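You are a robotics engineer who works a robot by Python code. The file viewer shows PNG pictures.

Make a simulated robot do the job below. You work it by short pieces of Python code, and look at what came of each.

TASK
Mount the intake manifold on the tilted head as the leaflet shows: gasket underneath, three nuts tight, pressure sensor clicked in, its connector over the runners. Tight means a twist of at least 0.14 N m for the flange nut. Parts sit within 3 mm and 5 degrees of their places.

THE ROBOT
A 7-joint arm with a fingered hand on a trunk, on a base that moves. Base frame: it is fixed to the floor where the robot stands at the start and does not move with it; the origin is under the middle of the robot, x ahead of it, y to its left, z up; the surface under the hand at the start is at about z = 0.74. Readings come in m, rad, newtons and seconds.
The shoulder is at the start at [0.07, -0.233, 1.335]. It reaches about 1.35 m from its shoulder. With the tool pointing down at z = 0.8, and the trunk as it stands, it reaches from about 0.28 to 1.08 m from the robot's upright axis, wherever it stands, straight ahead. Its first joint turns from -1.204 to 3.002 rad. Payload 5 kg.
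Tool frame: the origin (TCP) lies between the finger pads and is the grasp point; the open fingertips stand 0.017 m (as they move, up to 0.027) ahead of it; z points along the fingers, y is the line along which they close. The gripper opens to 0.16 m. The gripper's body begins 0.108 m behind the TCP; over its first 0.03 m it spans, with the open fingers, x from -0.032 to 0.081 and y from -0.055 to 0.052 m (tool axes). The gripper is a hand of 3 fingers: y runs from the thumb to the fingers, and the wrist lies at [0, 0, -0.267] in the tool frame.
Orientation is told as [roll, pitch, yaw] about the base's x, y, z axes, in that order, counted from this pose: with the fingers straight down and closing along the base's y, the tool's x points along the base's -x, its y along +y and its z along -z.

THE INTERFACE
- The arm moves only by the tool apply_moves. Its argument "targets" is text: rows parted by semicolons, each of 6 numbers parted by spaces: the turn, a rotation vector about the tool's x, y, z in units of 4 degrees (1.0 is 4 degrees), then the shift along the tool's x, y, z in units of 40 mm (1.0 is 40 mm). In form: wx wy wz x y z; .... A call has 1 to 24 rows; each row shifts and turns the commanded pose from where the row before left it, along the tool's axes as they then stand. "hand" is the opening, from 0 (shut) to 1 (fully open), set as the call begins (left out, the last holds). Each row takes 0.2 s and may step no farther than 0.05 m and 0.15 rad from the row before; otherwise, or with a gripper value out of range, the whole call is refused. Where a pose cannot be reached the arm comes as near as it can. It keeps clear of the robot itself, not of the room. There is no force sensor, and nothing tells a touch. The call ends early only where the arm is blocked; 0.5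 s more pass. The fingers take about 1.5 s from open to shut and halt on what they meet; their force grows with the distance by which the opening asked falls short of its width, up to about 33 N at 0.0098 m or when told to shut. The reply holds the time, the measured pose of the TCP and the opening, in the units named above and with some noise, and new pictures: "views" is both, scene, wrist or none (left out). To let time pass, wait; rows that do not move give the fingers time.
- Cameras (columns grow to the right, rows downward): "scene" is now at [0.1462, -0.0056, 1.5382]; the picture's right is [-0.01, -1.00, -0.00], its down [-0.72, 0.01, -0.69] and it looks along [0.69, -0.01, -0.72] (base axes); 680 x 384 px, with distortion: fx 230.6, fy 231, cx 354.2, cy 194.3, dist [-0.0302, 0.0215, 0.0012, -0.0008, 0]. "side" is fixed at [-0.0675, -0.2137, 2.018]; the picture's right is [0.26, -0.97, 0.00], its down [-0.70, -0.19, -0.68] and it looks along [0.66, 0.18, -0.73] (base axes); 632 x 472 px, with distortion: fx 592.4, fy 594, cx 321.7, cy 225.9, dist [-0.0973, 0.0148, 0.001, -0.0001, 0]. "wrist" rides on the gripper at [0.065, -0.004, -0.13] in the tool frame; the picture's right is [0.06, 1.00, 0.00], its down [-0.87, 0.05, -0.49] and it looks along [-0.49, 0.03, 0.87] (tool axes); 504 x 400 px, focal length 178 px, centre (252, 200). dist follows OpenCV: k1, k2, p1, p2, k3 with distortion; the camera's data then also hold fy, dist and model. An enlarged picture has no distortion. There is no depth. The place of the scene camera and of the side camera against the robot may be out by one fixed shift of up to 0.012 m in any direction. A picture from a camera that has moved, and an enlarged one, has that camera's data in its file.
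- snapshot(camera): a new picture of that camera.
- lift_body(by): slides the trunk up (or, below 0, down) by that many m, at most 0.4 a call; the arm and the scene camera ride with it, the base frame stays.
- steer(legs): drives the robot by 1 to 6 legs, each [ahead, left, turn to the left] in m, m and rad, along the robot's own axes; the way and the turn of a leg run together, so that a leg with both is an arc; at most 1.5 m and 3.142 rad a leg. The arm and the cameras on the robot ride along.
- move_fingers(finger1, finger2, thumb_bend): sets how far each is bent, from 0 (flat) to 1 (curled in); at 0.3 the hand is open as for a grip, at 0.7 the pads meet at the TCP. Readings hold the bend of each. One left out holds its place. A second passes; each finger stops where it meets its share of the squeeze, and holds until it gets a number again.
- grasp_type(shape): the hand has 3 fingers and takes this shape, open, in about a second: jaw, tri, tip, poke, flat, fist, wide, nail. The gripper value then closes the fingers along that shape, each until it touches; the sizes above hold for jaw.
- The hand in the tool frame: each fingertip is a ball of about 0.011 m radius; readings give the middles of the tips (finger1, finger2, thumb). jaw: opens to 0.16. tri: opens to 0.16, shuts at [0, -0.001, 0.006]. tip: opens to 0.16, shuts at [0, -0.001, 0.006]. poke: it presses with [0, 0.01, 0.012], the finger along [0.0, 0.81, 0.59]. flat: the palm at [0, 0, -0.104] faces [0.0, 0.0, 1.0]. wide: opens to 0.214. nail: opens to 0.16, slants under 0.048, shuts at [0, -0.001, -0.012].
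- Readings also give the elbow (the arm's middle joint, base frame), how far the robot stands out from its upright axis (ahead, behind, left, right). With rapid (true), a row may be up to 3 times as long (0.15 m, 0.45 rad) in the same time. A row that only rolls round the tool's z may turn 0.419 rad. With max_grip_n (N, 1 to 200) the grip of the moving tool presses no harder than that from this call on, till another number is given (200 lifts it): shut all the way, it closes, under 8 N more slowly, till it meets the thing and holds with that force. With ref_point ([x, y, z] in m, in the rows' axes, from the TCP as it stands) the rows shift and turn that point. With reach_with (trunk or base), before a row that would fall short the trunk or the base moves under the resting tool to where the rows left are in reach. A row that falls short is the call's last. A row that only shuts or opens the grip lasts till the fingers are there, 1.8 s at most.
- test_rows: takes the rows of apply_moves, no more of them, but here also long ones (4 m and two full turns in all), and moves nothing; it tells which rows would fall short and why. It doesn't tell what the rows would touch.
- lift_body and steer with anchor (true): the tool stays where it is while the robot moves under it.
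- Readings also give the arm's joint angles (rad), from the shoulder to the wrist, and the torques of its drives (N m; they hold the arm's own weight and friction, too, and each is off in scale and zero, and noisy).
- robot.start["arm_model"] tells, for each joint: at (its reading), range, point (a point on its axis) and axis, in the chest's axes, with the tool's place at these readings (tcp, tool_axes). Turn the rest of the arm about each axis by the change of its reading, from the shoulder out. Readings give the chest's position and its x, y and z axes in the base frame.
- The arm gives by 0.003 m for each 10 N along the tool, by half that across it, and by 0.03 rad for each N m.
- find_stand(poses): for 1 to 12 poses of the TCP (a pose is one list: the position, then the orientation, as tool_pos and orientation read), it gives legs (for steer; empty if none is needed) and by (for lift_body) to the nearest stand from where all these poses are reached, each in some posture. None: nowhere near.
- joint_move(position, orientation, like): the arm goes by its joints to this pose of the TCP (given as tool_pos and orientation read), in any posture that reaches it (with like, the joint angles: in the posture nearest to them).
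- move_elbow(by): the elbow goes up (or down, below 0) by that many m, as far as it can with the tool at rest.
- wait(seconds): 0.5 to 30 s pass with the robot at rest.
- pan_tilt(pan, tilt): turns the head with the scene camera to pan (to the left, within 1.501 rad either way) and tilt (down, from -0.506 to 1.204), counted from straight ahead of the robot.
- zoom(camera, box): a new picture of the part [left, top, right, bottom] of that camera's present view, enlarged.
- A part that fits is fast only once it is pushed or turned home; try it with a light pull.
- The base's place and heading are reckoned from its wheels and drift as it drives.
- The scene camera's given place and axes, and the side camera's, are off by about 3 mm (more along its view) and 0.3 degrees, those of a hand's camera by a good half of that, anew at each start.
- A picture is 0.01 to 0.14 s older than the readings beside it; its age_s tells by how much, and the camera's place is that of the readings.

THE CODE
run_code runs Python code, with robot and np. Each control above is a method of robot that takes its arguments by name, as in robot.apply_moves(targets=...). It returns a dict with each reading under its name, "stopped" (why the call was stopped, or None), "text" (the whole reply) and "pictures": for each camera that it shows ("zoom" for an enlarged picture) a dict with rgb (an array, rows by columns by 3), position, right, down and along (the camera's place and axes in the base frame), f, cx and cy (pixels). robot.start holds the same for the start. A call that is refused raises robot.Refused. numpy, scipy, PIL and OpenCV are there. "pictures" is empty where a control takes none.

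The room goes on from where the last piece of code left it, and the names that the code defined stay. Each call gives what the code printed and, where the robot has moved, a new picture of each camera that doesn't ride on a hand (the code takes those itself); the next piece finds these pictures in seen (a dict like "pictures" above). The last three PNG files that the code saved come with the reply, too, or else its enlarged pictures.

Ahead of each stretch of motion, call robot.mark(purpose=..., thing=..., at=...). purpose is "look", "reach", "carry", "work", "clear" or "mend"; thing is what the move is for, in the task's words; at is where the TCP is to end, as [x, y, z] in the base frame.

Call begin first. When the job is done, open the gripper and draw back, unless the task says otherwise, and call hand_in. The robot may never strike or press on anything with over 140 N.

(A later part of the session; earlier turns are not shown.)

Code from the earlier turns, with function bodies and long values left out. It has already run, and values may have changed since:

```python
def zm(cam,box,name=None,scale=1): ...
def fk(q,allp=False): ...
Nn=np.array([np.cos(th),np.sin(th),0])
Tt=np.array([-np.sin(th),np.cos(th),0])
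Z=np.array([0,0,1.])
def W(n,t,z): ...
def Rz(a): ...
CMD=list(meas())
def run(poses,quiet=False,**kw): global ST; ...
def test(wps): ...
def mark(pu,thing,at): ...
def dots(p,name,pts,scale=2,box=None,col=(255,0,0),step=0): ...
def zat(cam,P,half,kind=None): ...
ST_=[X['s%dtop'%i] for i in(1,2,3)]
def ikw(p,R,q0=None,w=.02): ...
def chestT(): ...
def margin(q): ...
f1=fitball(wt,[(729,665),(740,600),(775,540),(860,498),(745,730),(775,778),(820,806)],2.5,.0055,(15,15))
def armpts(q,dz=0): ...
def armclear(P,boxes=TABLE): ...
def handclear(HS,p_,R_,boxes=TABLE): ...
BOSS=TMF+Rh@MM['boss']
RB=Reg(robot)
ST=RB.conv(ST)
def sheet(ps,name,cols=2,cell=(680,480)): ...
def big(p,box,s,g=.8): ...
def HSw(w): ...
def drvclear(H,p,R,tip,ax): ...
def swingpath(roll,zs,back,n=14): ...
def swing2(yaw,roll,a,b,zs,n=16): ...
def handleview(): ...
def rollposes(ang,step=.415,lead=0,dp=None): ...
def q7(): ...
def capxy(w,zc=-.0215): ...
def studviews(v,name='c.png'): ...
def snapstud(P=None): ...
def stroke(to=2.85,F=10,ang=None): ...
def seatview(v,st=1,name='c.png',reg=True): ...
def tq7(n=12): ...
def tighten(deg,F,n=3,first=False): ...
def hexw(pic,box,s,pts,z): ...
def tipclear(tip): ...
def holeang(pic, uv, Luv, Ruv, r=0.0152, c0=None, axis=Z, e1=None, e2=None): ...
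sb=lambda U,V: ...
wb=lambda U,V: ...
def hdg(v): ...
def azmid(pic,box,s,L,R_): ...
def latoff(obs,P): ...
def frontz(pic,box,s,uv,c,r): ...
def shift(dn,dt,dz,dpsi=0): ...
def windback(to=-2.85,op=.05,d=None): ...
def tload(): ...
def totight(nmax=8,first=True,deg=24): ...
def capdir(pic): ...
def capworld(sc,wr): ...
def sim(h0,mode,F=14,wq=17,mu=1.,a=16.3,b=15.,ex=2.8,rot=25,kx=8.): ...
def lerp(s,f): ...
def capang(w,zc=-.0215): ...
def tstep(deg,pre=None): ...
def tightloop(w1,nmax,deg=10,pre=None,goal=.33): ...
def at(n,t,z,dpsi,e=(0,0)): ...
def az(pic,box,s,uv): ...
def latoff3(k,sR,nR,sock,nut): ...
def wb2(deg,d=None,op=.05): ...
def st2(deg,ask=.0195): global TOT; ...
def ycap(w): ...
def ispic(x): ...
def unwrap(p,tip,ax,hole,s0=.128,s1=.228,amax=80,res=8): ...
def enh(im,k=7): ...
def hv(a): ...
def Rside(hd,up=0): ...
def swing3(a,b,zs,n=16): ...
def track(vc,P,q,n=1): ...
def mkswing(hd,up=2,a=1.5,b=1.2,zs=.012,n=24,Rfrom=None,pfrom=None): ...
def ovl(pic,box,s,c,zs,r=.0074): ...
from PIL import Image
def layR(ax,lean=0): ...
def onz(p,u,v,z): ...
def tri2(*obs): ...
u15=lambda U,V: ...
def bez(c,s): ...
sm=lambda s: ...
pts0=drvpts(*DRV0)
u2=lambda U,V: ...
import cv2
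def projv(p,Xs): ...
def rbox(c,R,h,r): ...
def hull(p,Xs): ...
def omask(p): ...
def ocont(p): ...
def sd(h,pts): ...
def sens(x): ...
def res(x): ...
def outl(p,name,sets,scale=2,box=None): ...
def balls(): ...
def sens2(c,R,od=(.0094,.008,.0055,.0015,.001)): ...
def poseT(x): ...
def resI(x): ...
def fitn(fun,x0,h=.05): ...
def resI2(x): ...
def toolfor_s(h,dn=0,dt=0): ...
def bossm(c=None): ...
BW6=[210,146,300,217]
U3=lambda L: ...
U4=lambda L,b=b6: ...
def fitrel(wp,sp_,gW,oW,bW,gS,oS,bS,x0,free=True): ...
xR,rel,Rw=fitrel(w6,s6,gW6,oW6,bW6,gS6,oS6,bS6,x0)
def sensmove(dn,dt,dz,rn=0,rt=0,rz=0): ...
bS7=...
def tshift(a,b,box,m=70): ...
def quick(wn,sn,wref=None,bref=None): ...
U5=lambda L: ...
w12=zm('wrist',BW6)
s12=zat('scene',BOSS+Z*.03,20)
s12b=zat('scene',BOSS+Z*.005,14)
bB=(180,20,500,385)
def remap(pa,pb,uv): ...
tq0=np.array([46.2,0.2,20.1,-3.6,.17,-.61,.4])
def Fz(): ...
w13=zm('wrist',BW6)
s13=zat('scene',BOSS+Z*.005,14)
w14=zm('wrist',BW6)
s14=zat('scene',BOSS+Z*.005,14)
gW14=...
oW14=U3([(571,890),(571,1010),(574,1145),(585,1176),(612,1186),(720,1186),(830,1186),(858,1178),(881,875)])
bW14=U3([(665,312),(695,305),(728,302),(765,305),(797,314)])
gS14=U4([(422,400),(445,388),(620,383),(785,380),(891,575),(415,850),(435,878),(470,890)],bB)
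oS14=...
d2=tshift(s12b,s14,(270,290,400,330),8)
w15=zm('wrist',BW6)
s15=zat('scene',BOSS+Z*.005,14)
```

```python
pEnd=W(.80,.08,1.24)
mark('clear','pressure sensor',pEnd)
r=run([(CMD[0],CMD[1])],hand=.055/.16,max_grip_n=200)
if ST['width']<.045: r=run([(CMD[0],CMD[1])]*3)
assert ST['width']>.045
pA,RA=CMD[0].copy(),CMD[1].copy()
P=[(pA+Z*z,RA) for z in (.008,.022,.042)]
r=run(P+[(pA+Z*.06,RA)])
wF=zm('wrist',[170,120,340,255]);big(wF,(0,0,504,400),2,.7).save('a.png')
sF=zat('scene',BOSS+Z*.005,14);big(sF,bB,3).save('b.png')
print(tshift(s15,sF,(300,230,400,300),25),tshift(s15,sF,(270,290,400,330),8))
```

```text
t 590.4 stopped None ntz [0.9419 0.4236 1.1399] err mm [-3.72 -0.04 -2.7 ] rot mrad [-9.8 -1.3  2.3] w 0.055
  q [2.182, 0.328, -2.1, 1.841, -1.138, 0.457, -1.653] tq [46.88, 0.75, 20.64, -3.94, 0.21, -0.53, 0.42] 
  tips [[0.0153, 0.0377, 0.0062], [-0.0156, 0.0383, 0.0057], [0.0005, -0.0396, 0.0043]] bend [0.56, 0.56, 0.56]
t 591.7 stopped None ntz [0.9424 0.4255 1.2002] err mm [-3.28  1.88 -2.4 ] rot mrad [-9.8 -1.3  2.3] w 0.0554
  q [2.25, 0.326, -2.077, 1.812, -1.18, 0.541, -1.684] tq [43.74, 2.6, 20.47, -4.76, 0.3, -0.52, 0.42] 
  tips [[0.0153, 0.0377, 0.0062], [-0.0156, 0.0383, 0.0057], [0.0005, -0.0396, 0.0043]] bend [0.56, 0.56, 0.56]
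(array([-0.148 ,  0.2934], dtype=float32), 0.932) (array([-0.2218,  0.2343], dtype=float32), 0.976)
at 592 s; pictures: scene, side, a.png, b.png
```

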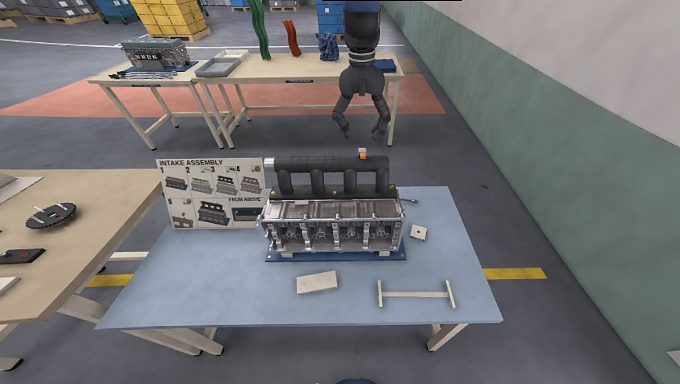

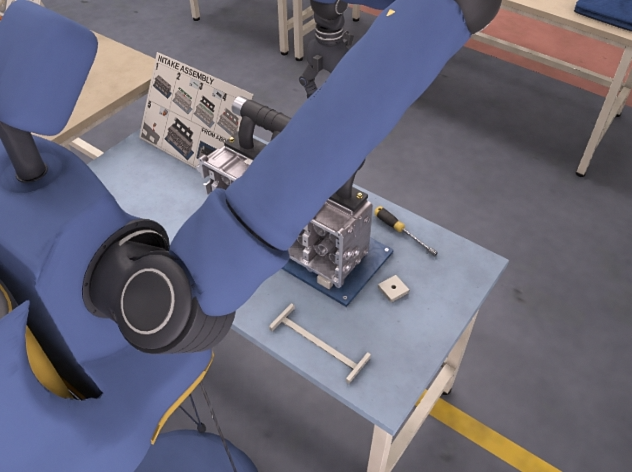

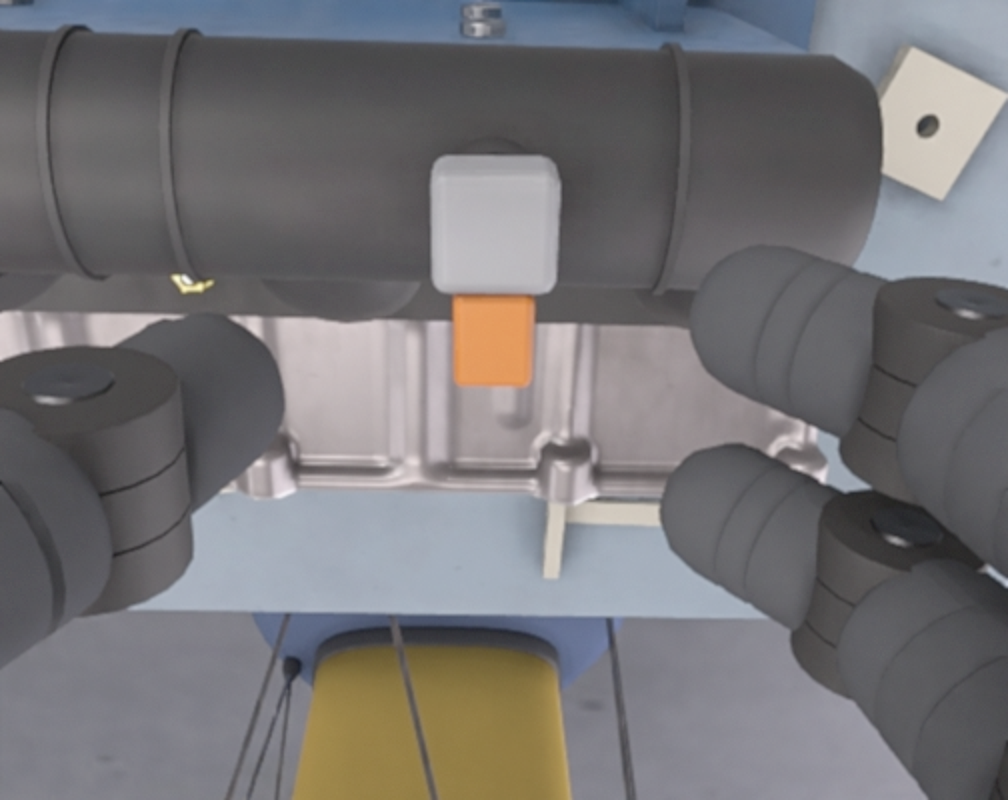

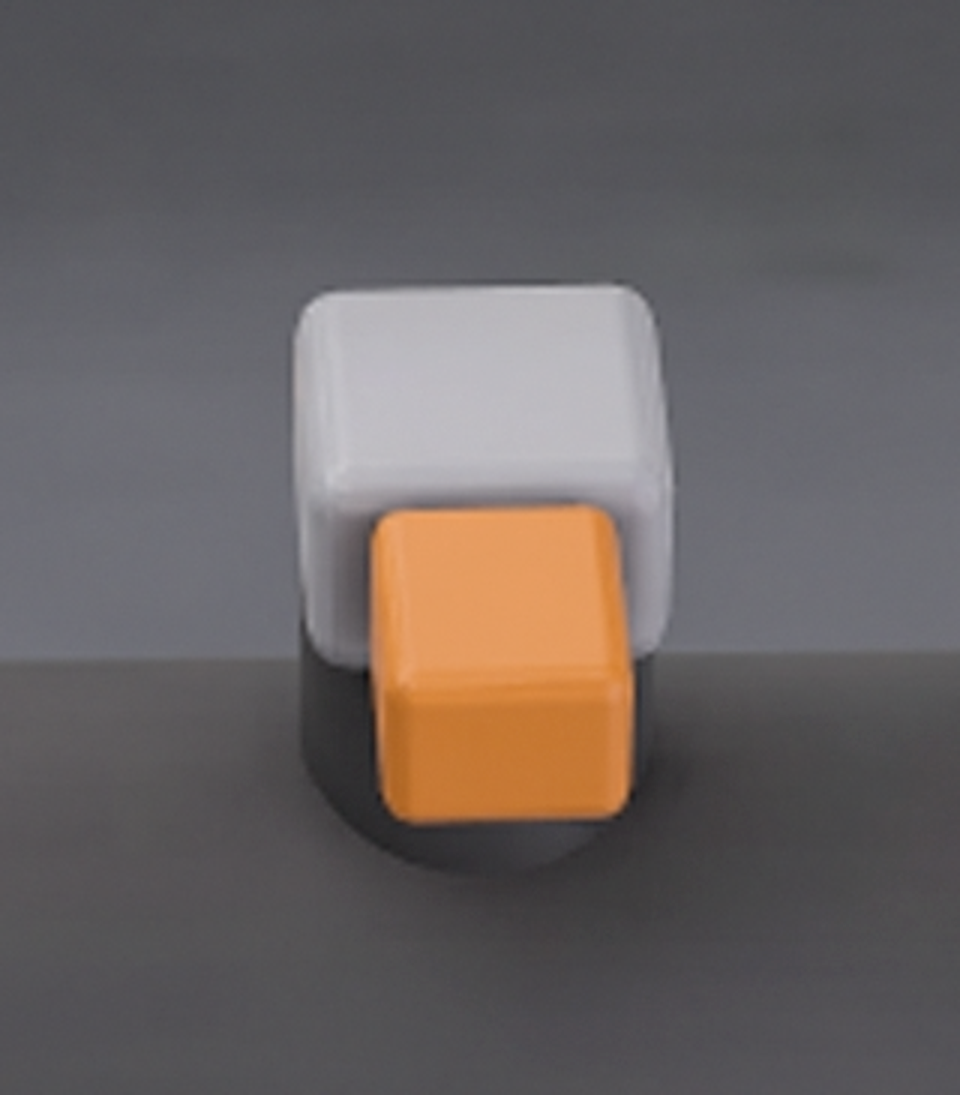

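```python
pEnd=W(.82,-.02,1.22);pA,RA=CMD[0].copy(),CMD[1].copy()
P=[(bez([pA,pA+Z*.03-Tt*.1,pEnd+Tt*.1,pEnd],.4*s+.6*s*s*(3-2*s)),Rz(np.radians(-25*s))@RA) for s in np.linspace(0,1,15)[1:]]
q=np.array(ST['joint angles']);out=[]
for p,R in P:
    q,e=ikw(p,R,q);out.append((round(e,4),armclear(armpts(q)),handclear(HSw(.16),p,R),round(margin(q),2)))
print(out,max(np.linalg.norm(a[0]-b[0]) for a,b in zip([(pA,RA)]+P[:-1],P)));test(P[1::3])
assert max(o[0] for o in out)<1e-3
mark('clear','pressure sensor',pEnd)
r=run(P,hand=1)
f1=zat('side',W(.92,.5,1.05),95);f2=zm('scene',[250,138,430,240]);f3=zat('side',W(1.0,.22,.75),75)
big(f1,(0,0,632,472),2).save('a.png');big(f2,(0,0,680,385),2).save('b.png');dots(f3,'c.png',pts0,scale=1.5)
```

```text
[(np.float64(0.0), 319, 71, np.float64(0.28)), (np.float64(0.0), 323, 75, np.float64(0.28)), (np.float64(0.0), 327, 79, np.float64(0.26)), (np.float64(0.0), 331, 83, np.float64(0.25)), (np.float64(0.0), 336, 86, np.float64(0.24)), (np.float64(0.0), 345, 87, np.float64(0.21)), (np.float64(0.0), 358, 98, np.float64(0.18)), (np.float64(0.0), 377, 125, np.float64(0.15)), (np.float64(0.0), 398, 160, np.float64(0.11)), (np.float64(0.0), 421, 195, np.float64(0.07)), (np.float64(0.0), 441, 226, np.float64(0.03)), (np.float64(0.0), 457, 251, np.float64(0.01)), (np.float64(0.0), 470, 269, np.float64(0.01)), (np.float64(0.0), 478, 281, np.float64(0.01))] 0.050443138577078134
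13 every row is in reach
fingertips at the last pose, as now bent (base frame): [[0.757, -0.324, 1.214], [0.736, -0.304, 1.214], [0.8, -0.259, 1.214]]
Traceback (most recent call last):
  File "code399", line 9, in <module>
    r=run(P,hand=1)
  File "code218", line 25, in <lambda>
    fn=getattr(s.rb,n);return lambda **k:s.conv(fn(**k))
                                                ~~^^^^^
Refused: row 7 steps farther than a row can; nothing moved
at 592 s; pictures: scene, side
```

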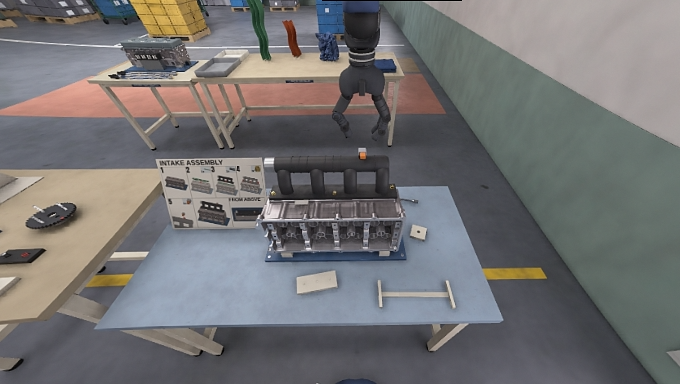

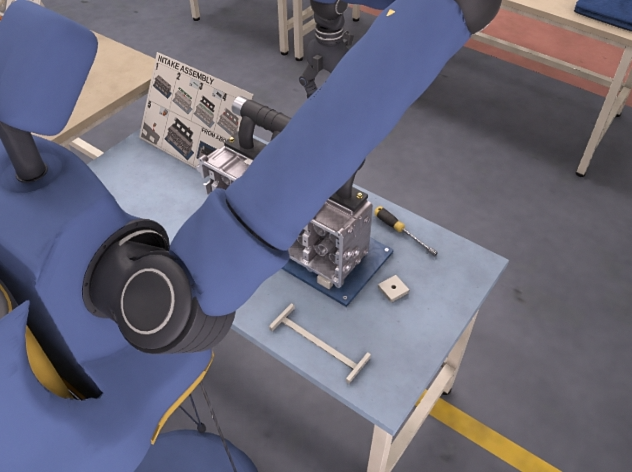

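```python
print(np.linalg.norm(CMD[0]-pA));CMD[0],CMD[1]=pA.copy(),RA.copy()
pEnd=W(.85,.06,1.21)
P=[(bez([pA,pA+Z*.02-Tt*.1,pEnd+Tt*.1,pEnd],.4*s+.6*s*s*(3-2*s)),Rz(np.radians(-25*s))@RA) for s in np.linspace(0,1,15)[1:]]
print(max(np.linalg.norm(a[0]-b[0]) for a,b in zip([(pA,RA)]+P[:-1],P)))
mark('clear','pressure sensor',pEnd)
r=run(P,hand=1)
f1=zat('side',W(.92,.5,1.05),95);f2=zm('scene',[250,138,430,240]);f3=zat('side',W(1.0,.22,.75),75)
big(f1,(0,0,632,472),2).save('a.png');big(f2,(0,0,680,385),2).save('b.png');dots(f3,'c.png',pts0,scale=1.5)
```

```text
0.0
0.03873292735974119
t 595.0 stopped None ntz [0.8459 0.0611 1.2086] err mm [-4.09  1.05 -1.4 ] rot mrad [-1.9 -4.2  3.8] w 0.1587
  q [2.494, 0.929, -2.311, 2.063, -1.391, 0.452, -1.7] tq [29.58, -25.18, 20.93, -2.68, 0.08, -0.58, 0.27] 
  tips [[0.0154, 0.0917, 0.0057], [-0.0147, 0.0897, 0.0055], [-0.0002, -0.0914, 0.0045]] bend [0.3, 0.3, 0.3]
at 595 s; pictures: scene, side, a.png, b.png, c.png
```

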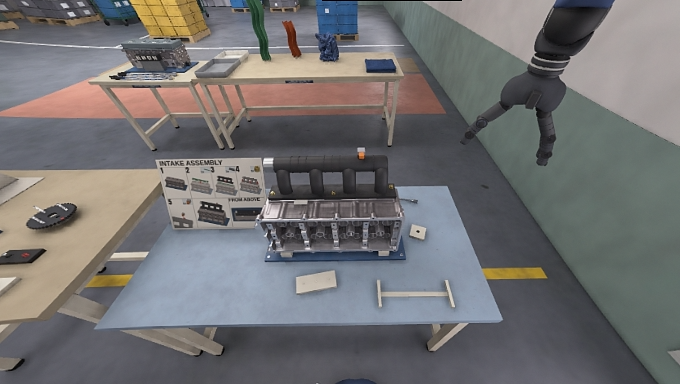

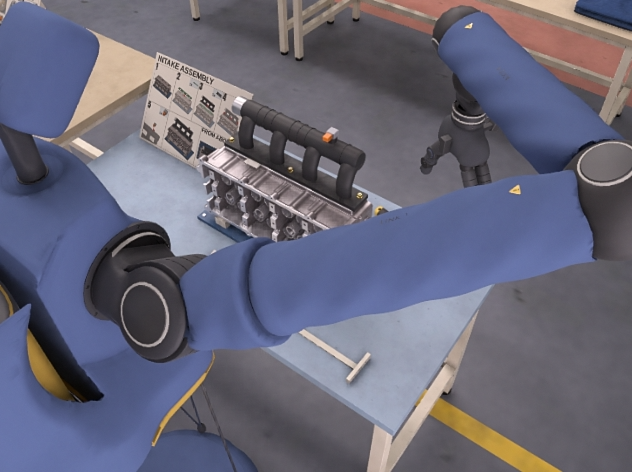

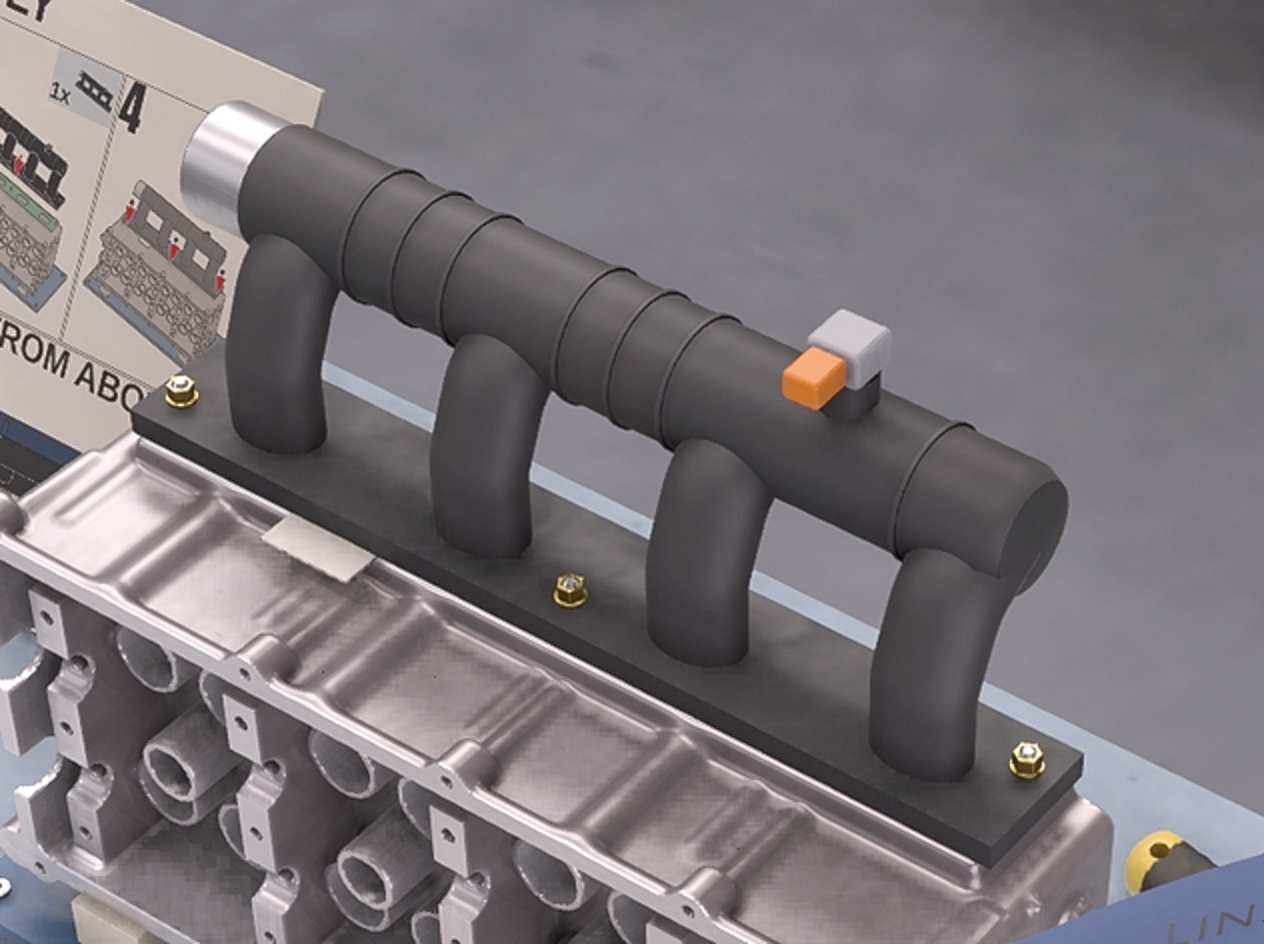

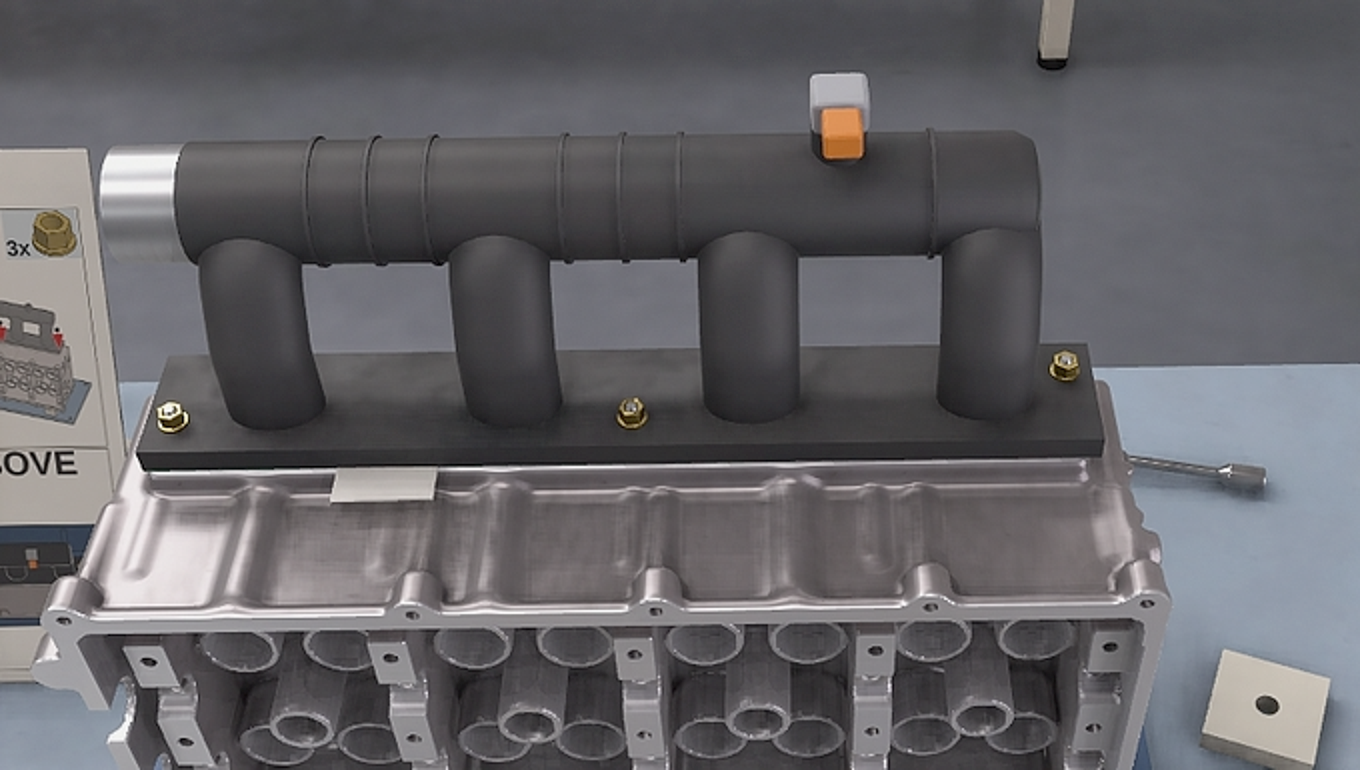

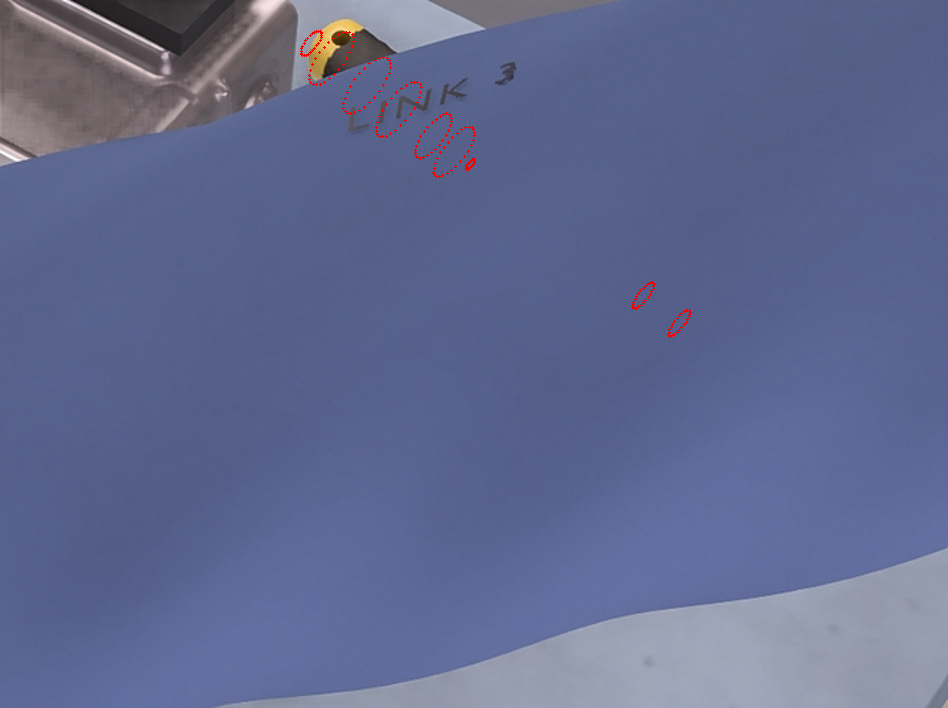

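```python
st0=robot.start['pictures']['side'];now=RB.snapshot(camera='scene')['pictures']['scene']
# start view of the table plane, redrawn from above, beside the present one
def topview(p,z=.748,n0=.55,n1=1.22,t0=-.06,t1=1.3,s=700):
    nn,tt=np.meshgrid(np.linspace(n1,n0,int((n1-n0)*s)),np.linspace(t1,t0,int((t1-t0)*s)),indexing='ij')
    Xw=W(0,0,z)+nn[...,None]*Nn+tt[...,None]*Tt;d=Xw-np.array(p['position']);zz=d@np.array(p['along']);x=d@np.array(p['right'])/zz;y=d@np.array(p['down'])/zz
    k=p.get('dist');
    if k is not None and len(k):
        r2=x*x+y*y;rad=1+k[0]*r2+k[1]*r2*r2;x,y=x*rad+2*k[2]*x*y+k[3]*(r2+2*x*x),y*rad+k[2]*(r2+2*y*y)+2*k[3]*x*y
    return Image.fromarray(cv2.remap(p['rgb'],(p['cx']+p['f']*x).astype('float32'),(p['cy']+p.get('fy',p['f'])*y).astype('float32'),cv2.INTER_CUBIC))
ims=[topview(st0),topview(now)]
from PIL import ImageDraw
for im in ims:
    d=ImageDraw.Draw(im)
    for t in np.arange(0,1.31,.1): d.line([(1.3-t)*700,0,(1.3-t)*700,im.height],fill=(255,255,0))
    for n in np.arange(.6,1.21,.1): d.line([0,(1.22-n)*700,im.width,(1.22-n)*700],fill=(255,255,0))
sheet(ims,'a.png',1,(960,475))
zz=[zat('side',ST_[i],9) for i in range(3)]+[zat('side',BOSS+Z*.004,12)]
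sheet([big(z_,(166,86,466,386),2) for z_ in zz],'b.png',2,(600,600))
```

```text
at 595 s; pictures: a.png, b.png
```

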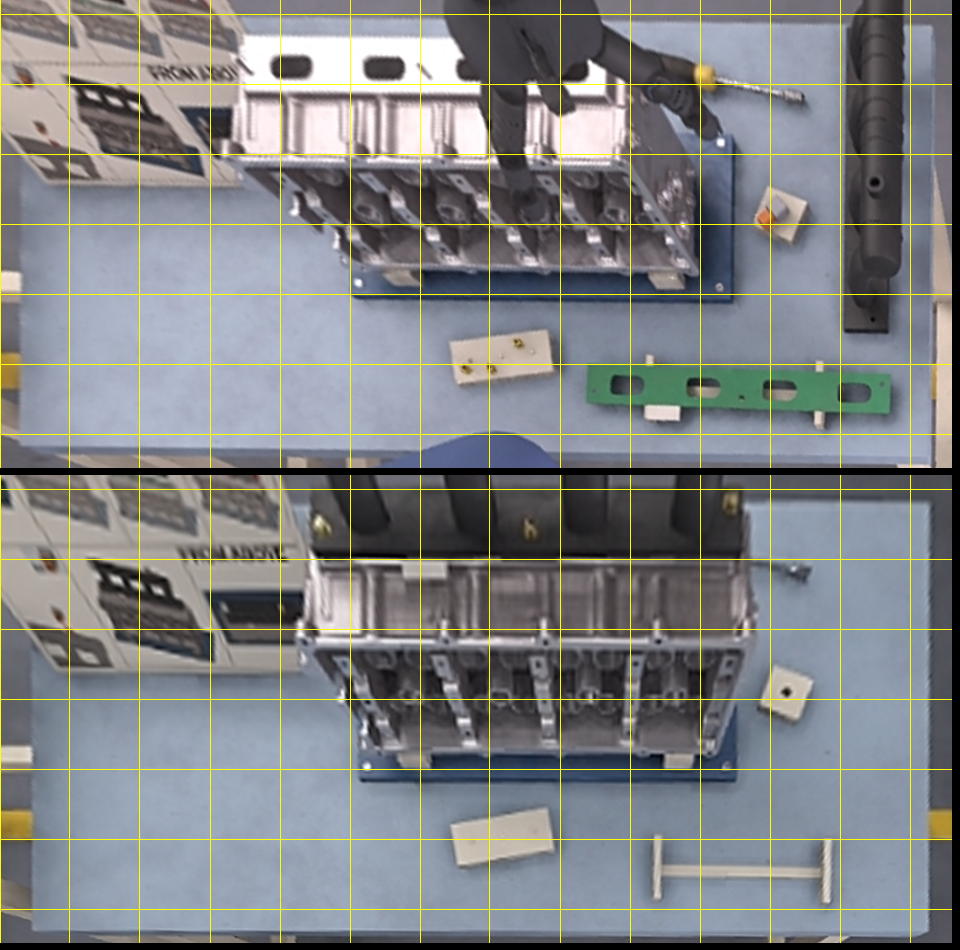

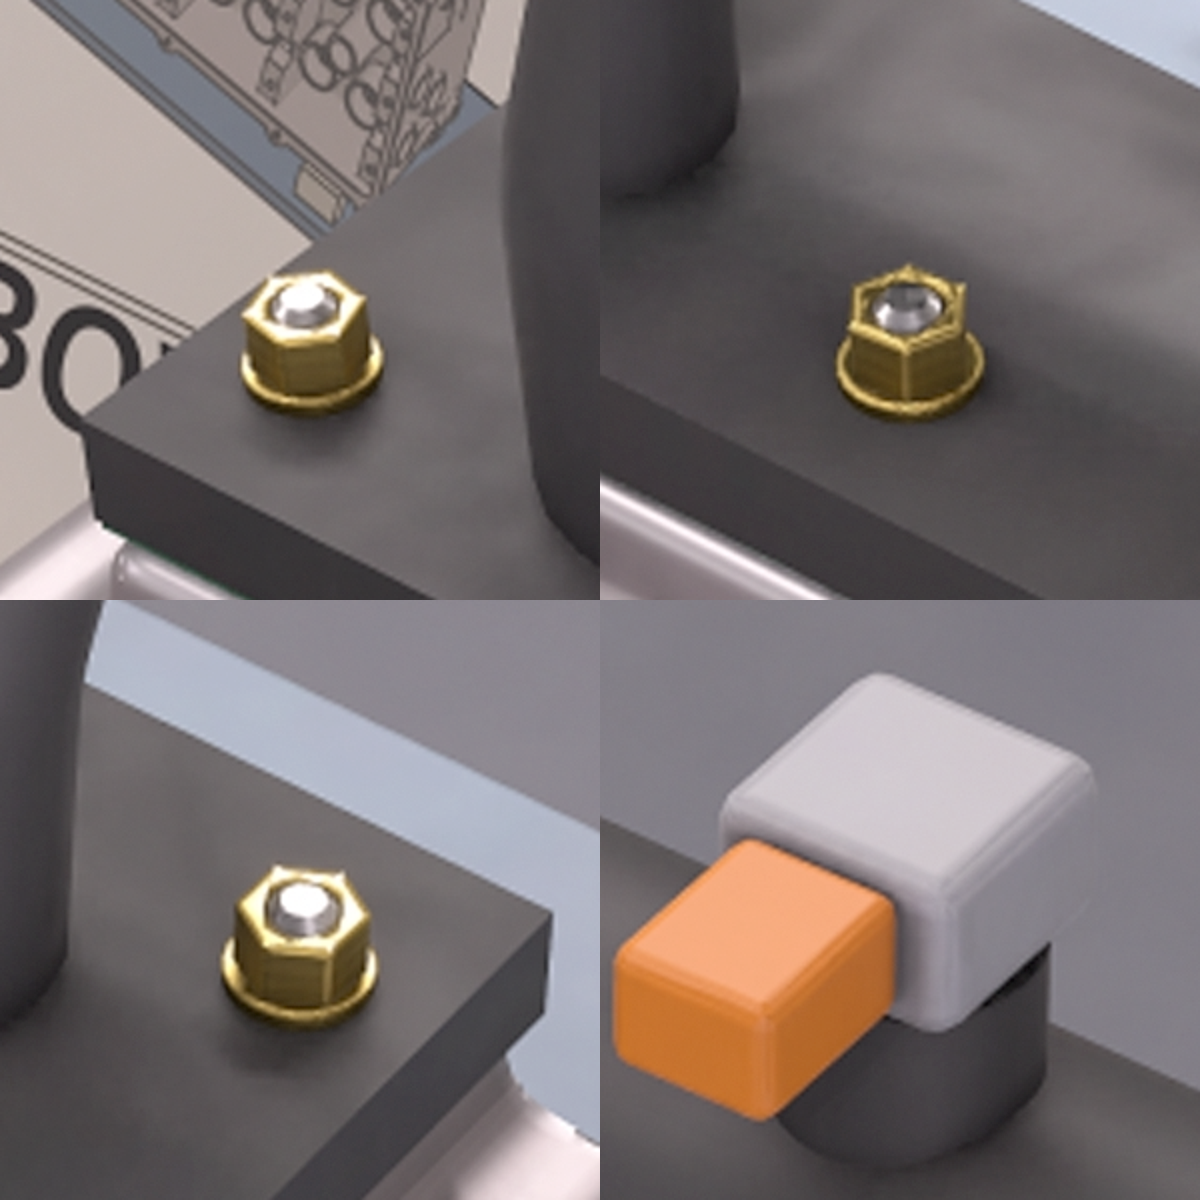

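Request:
hand_in()

```text
Handed in.
```

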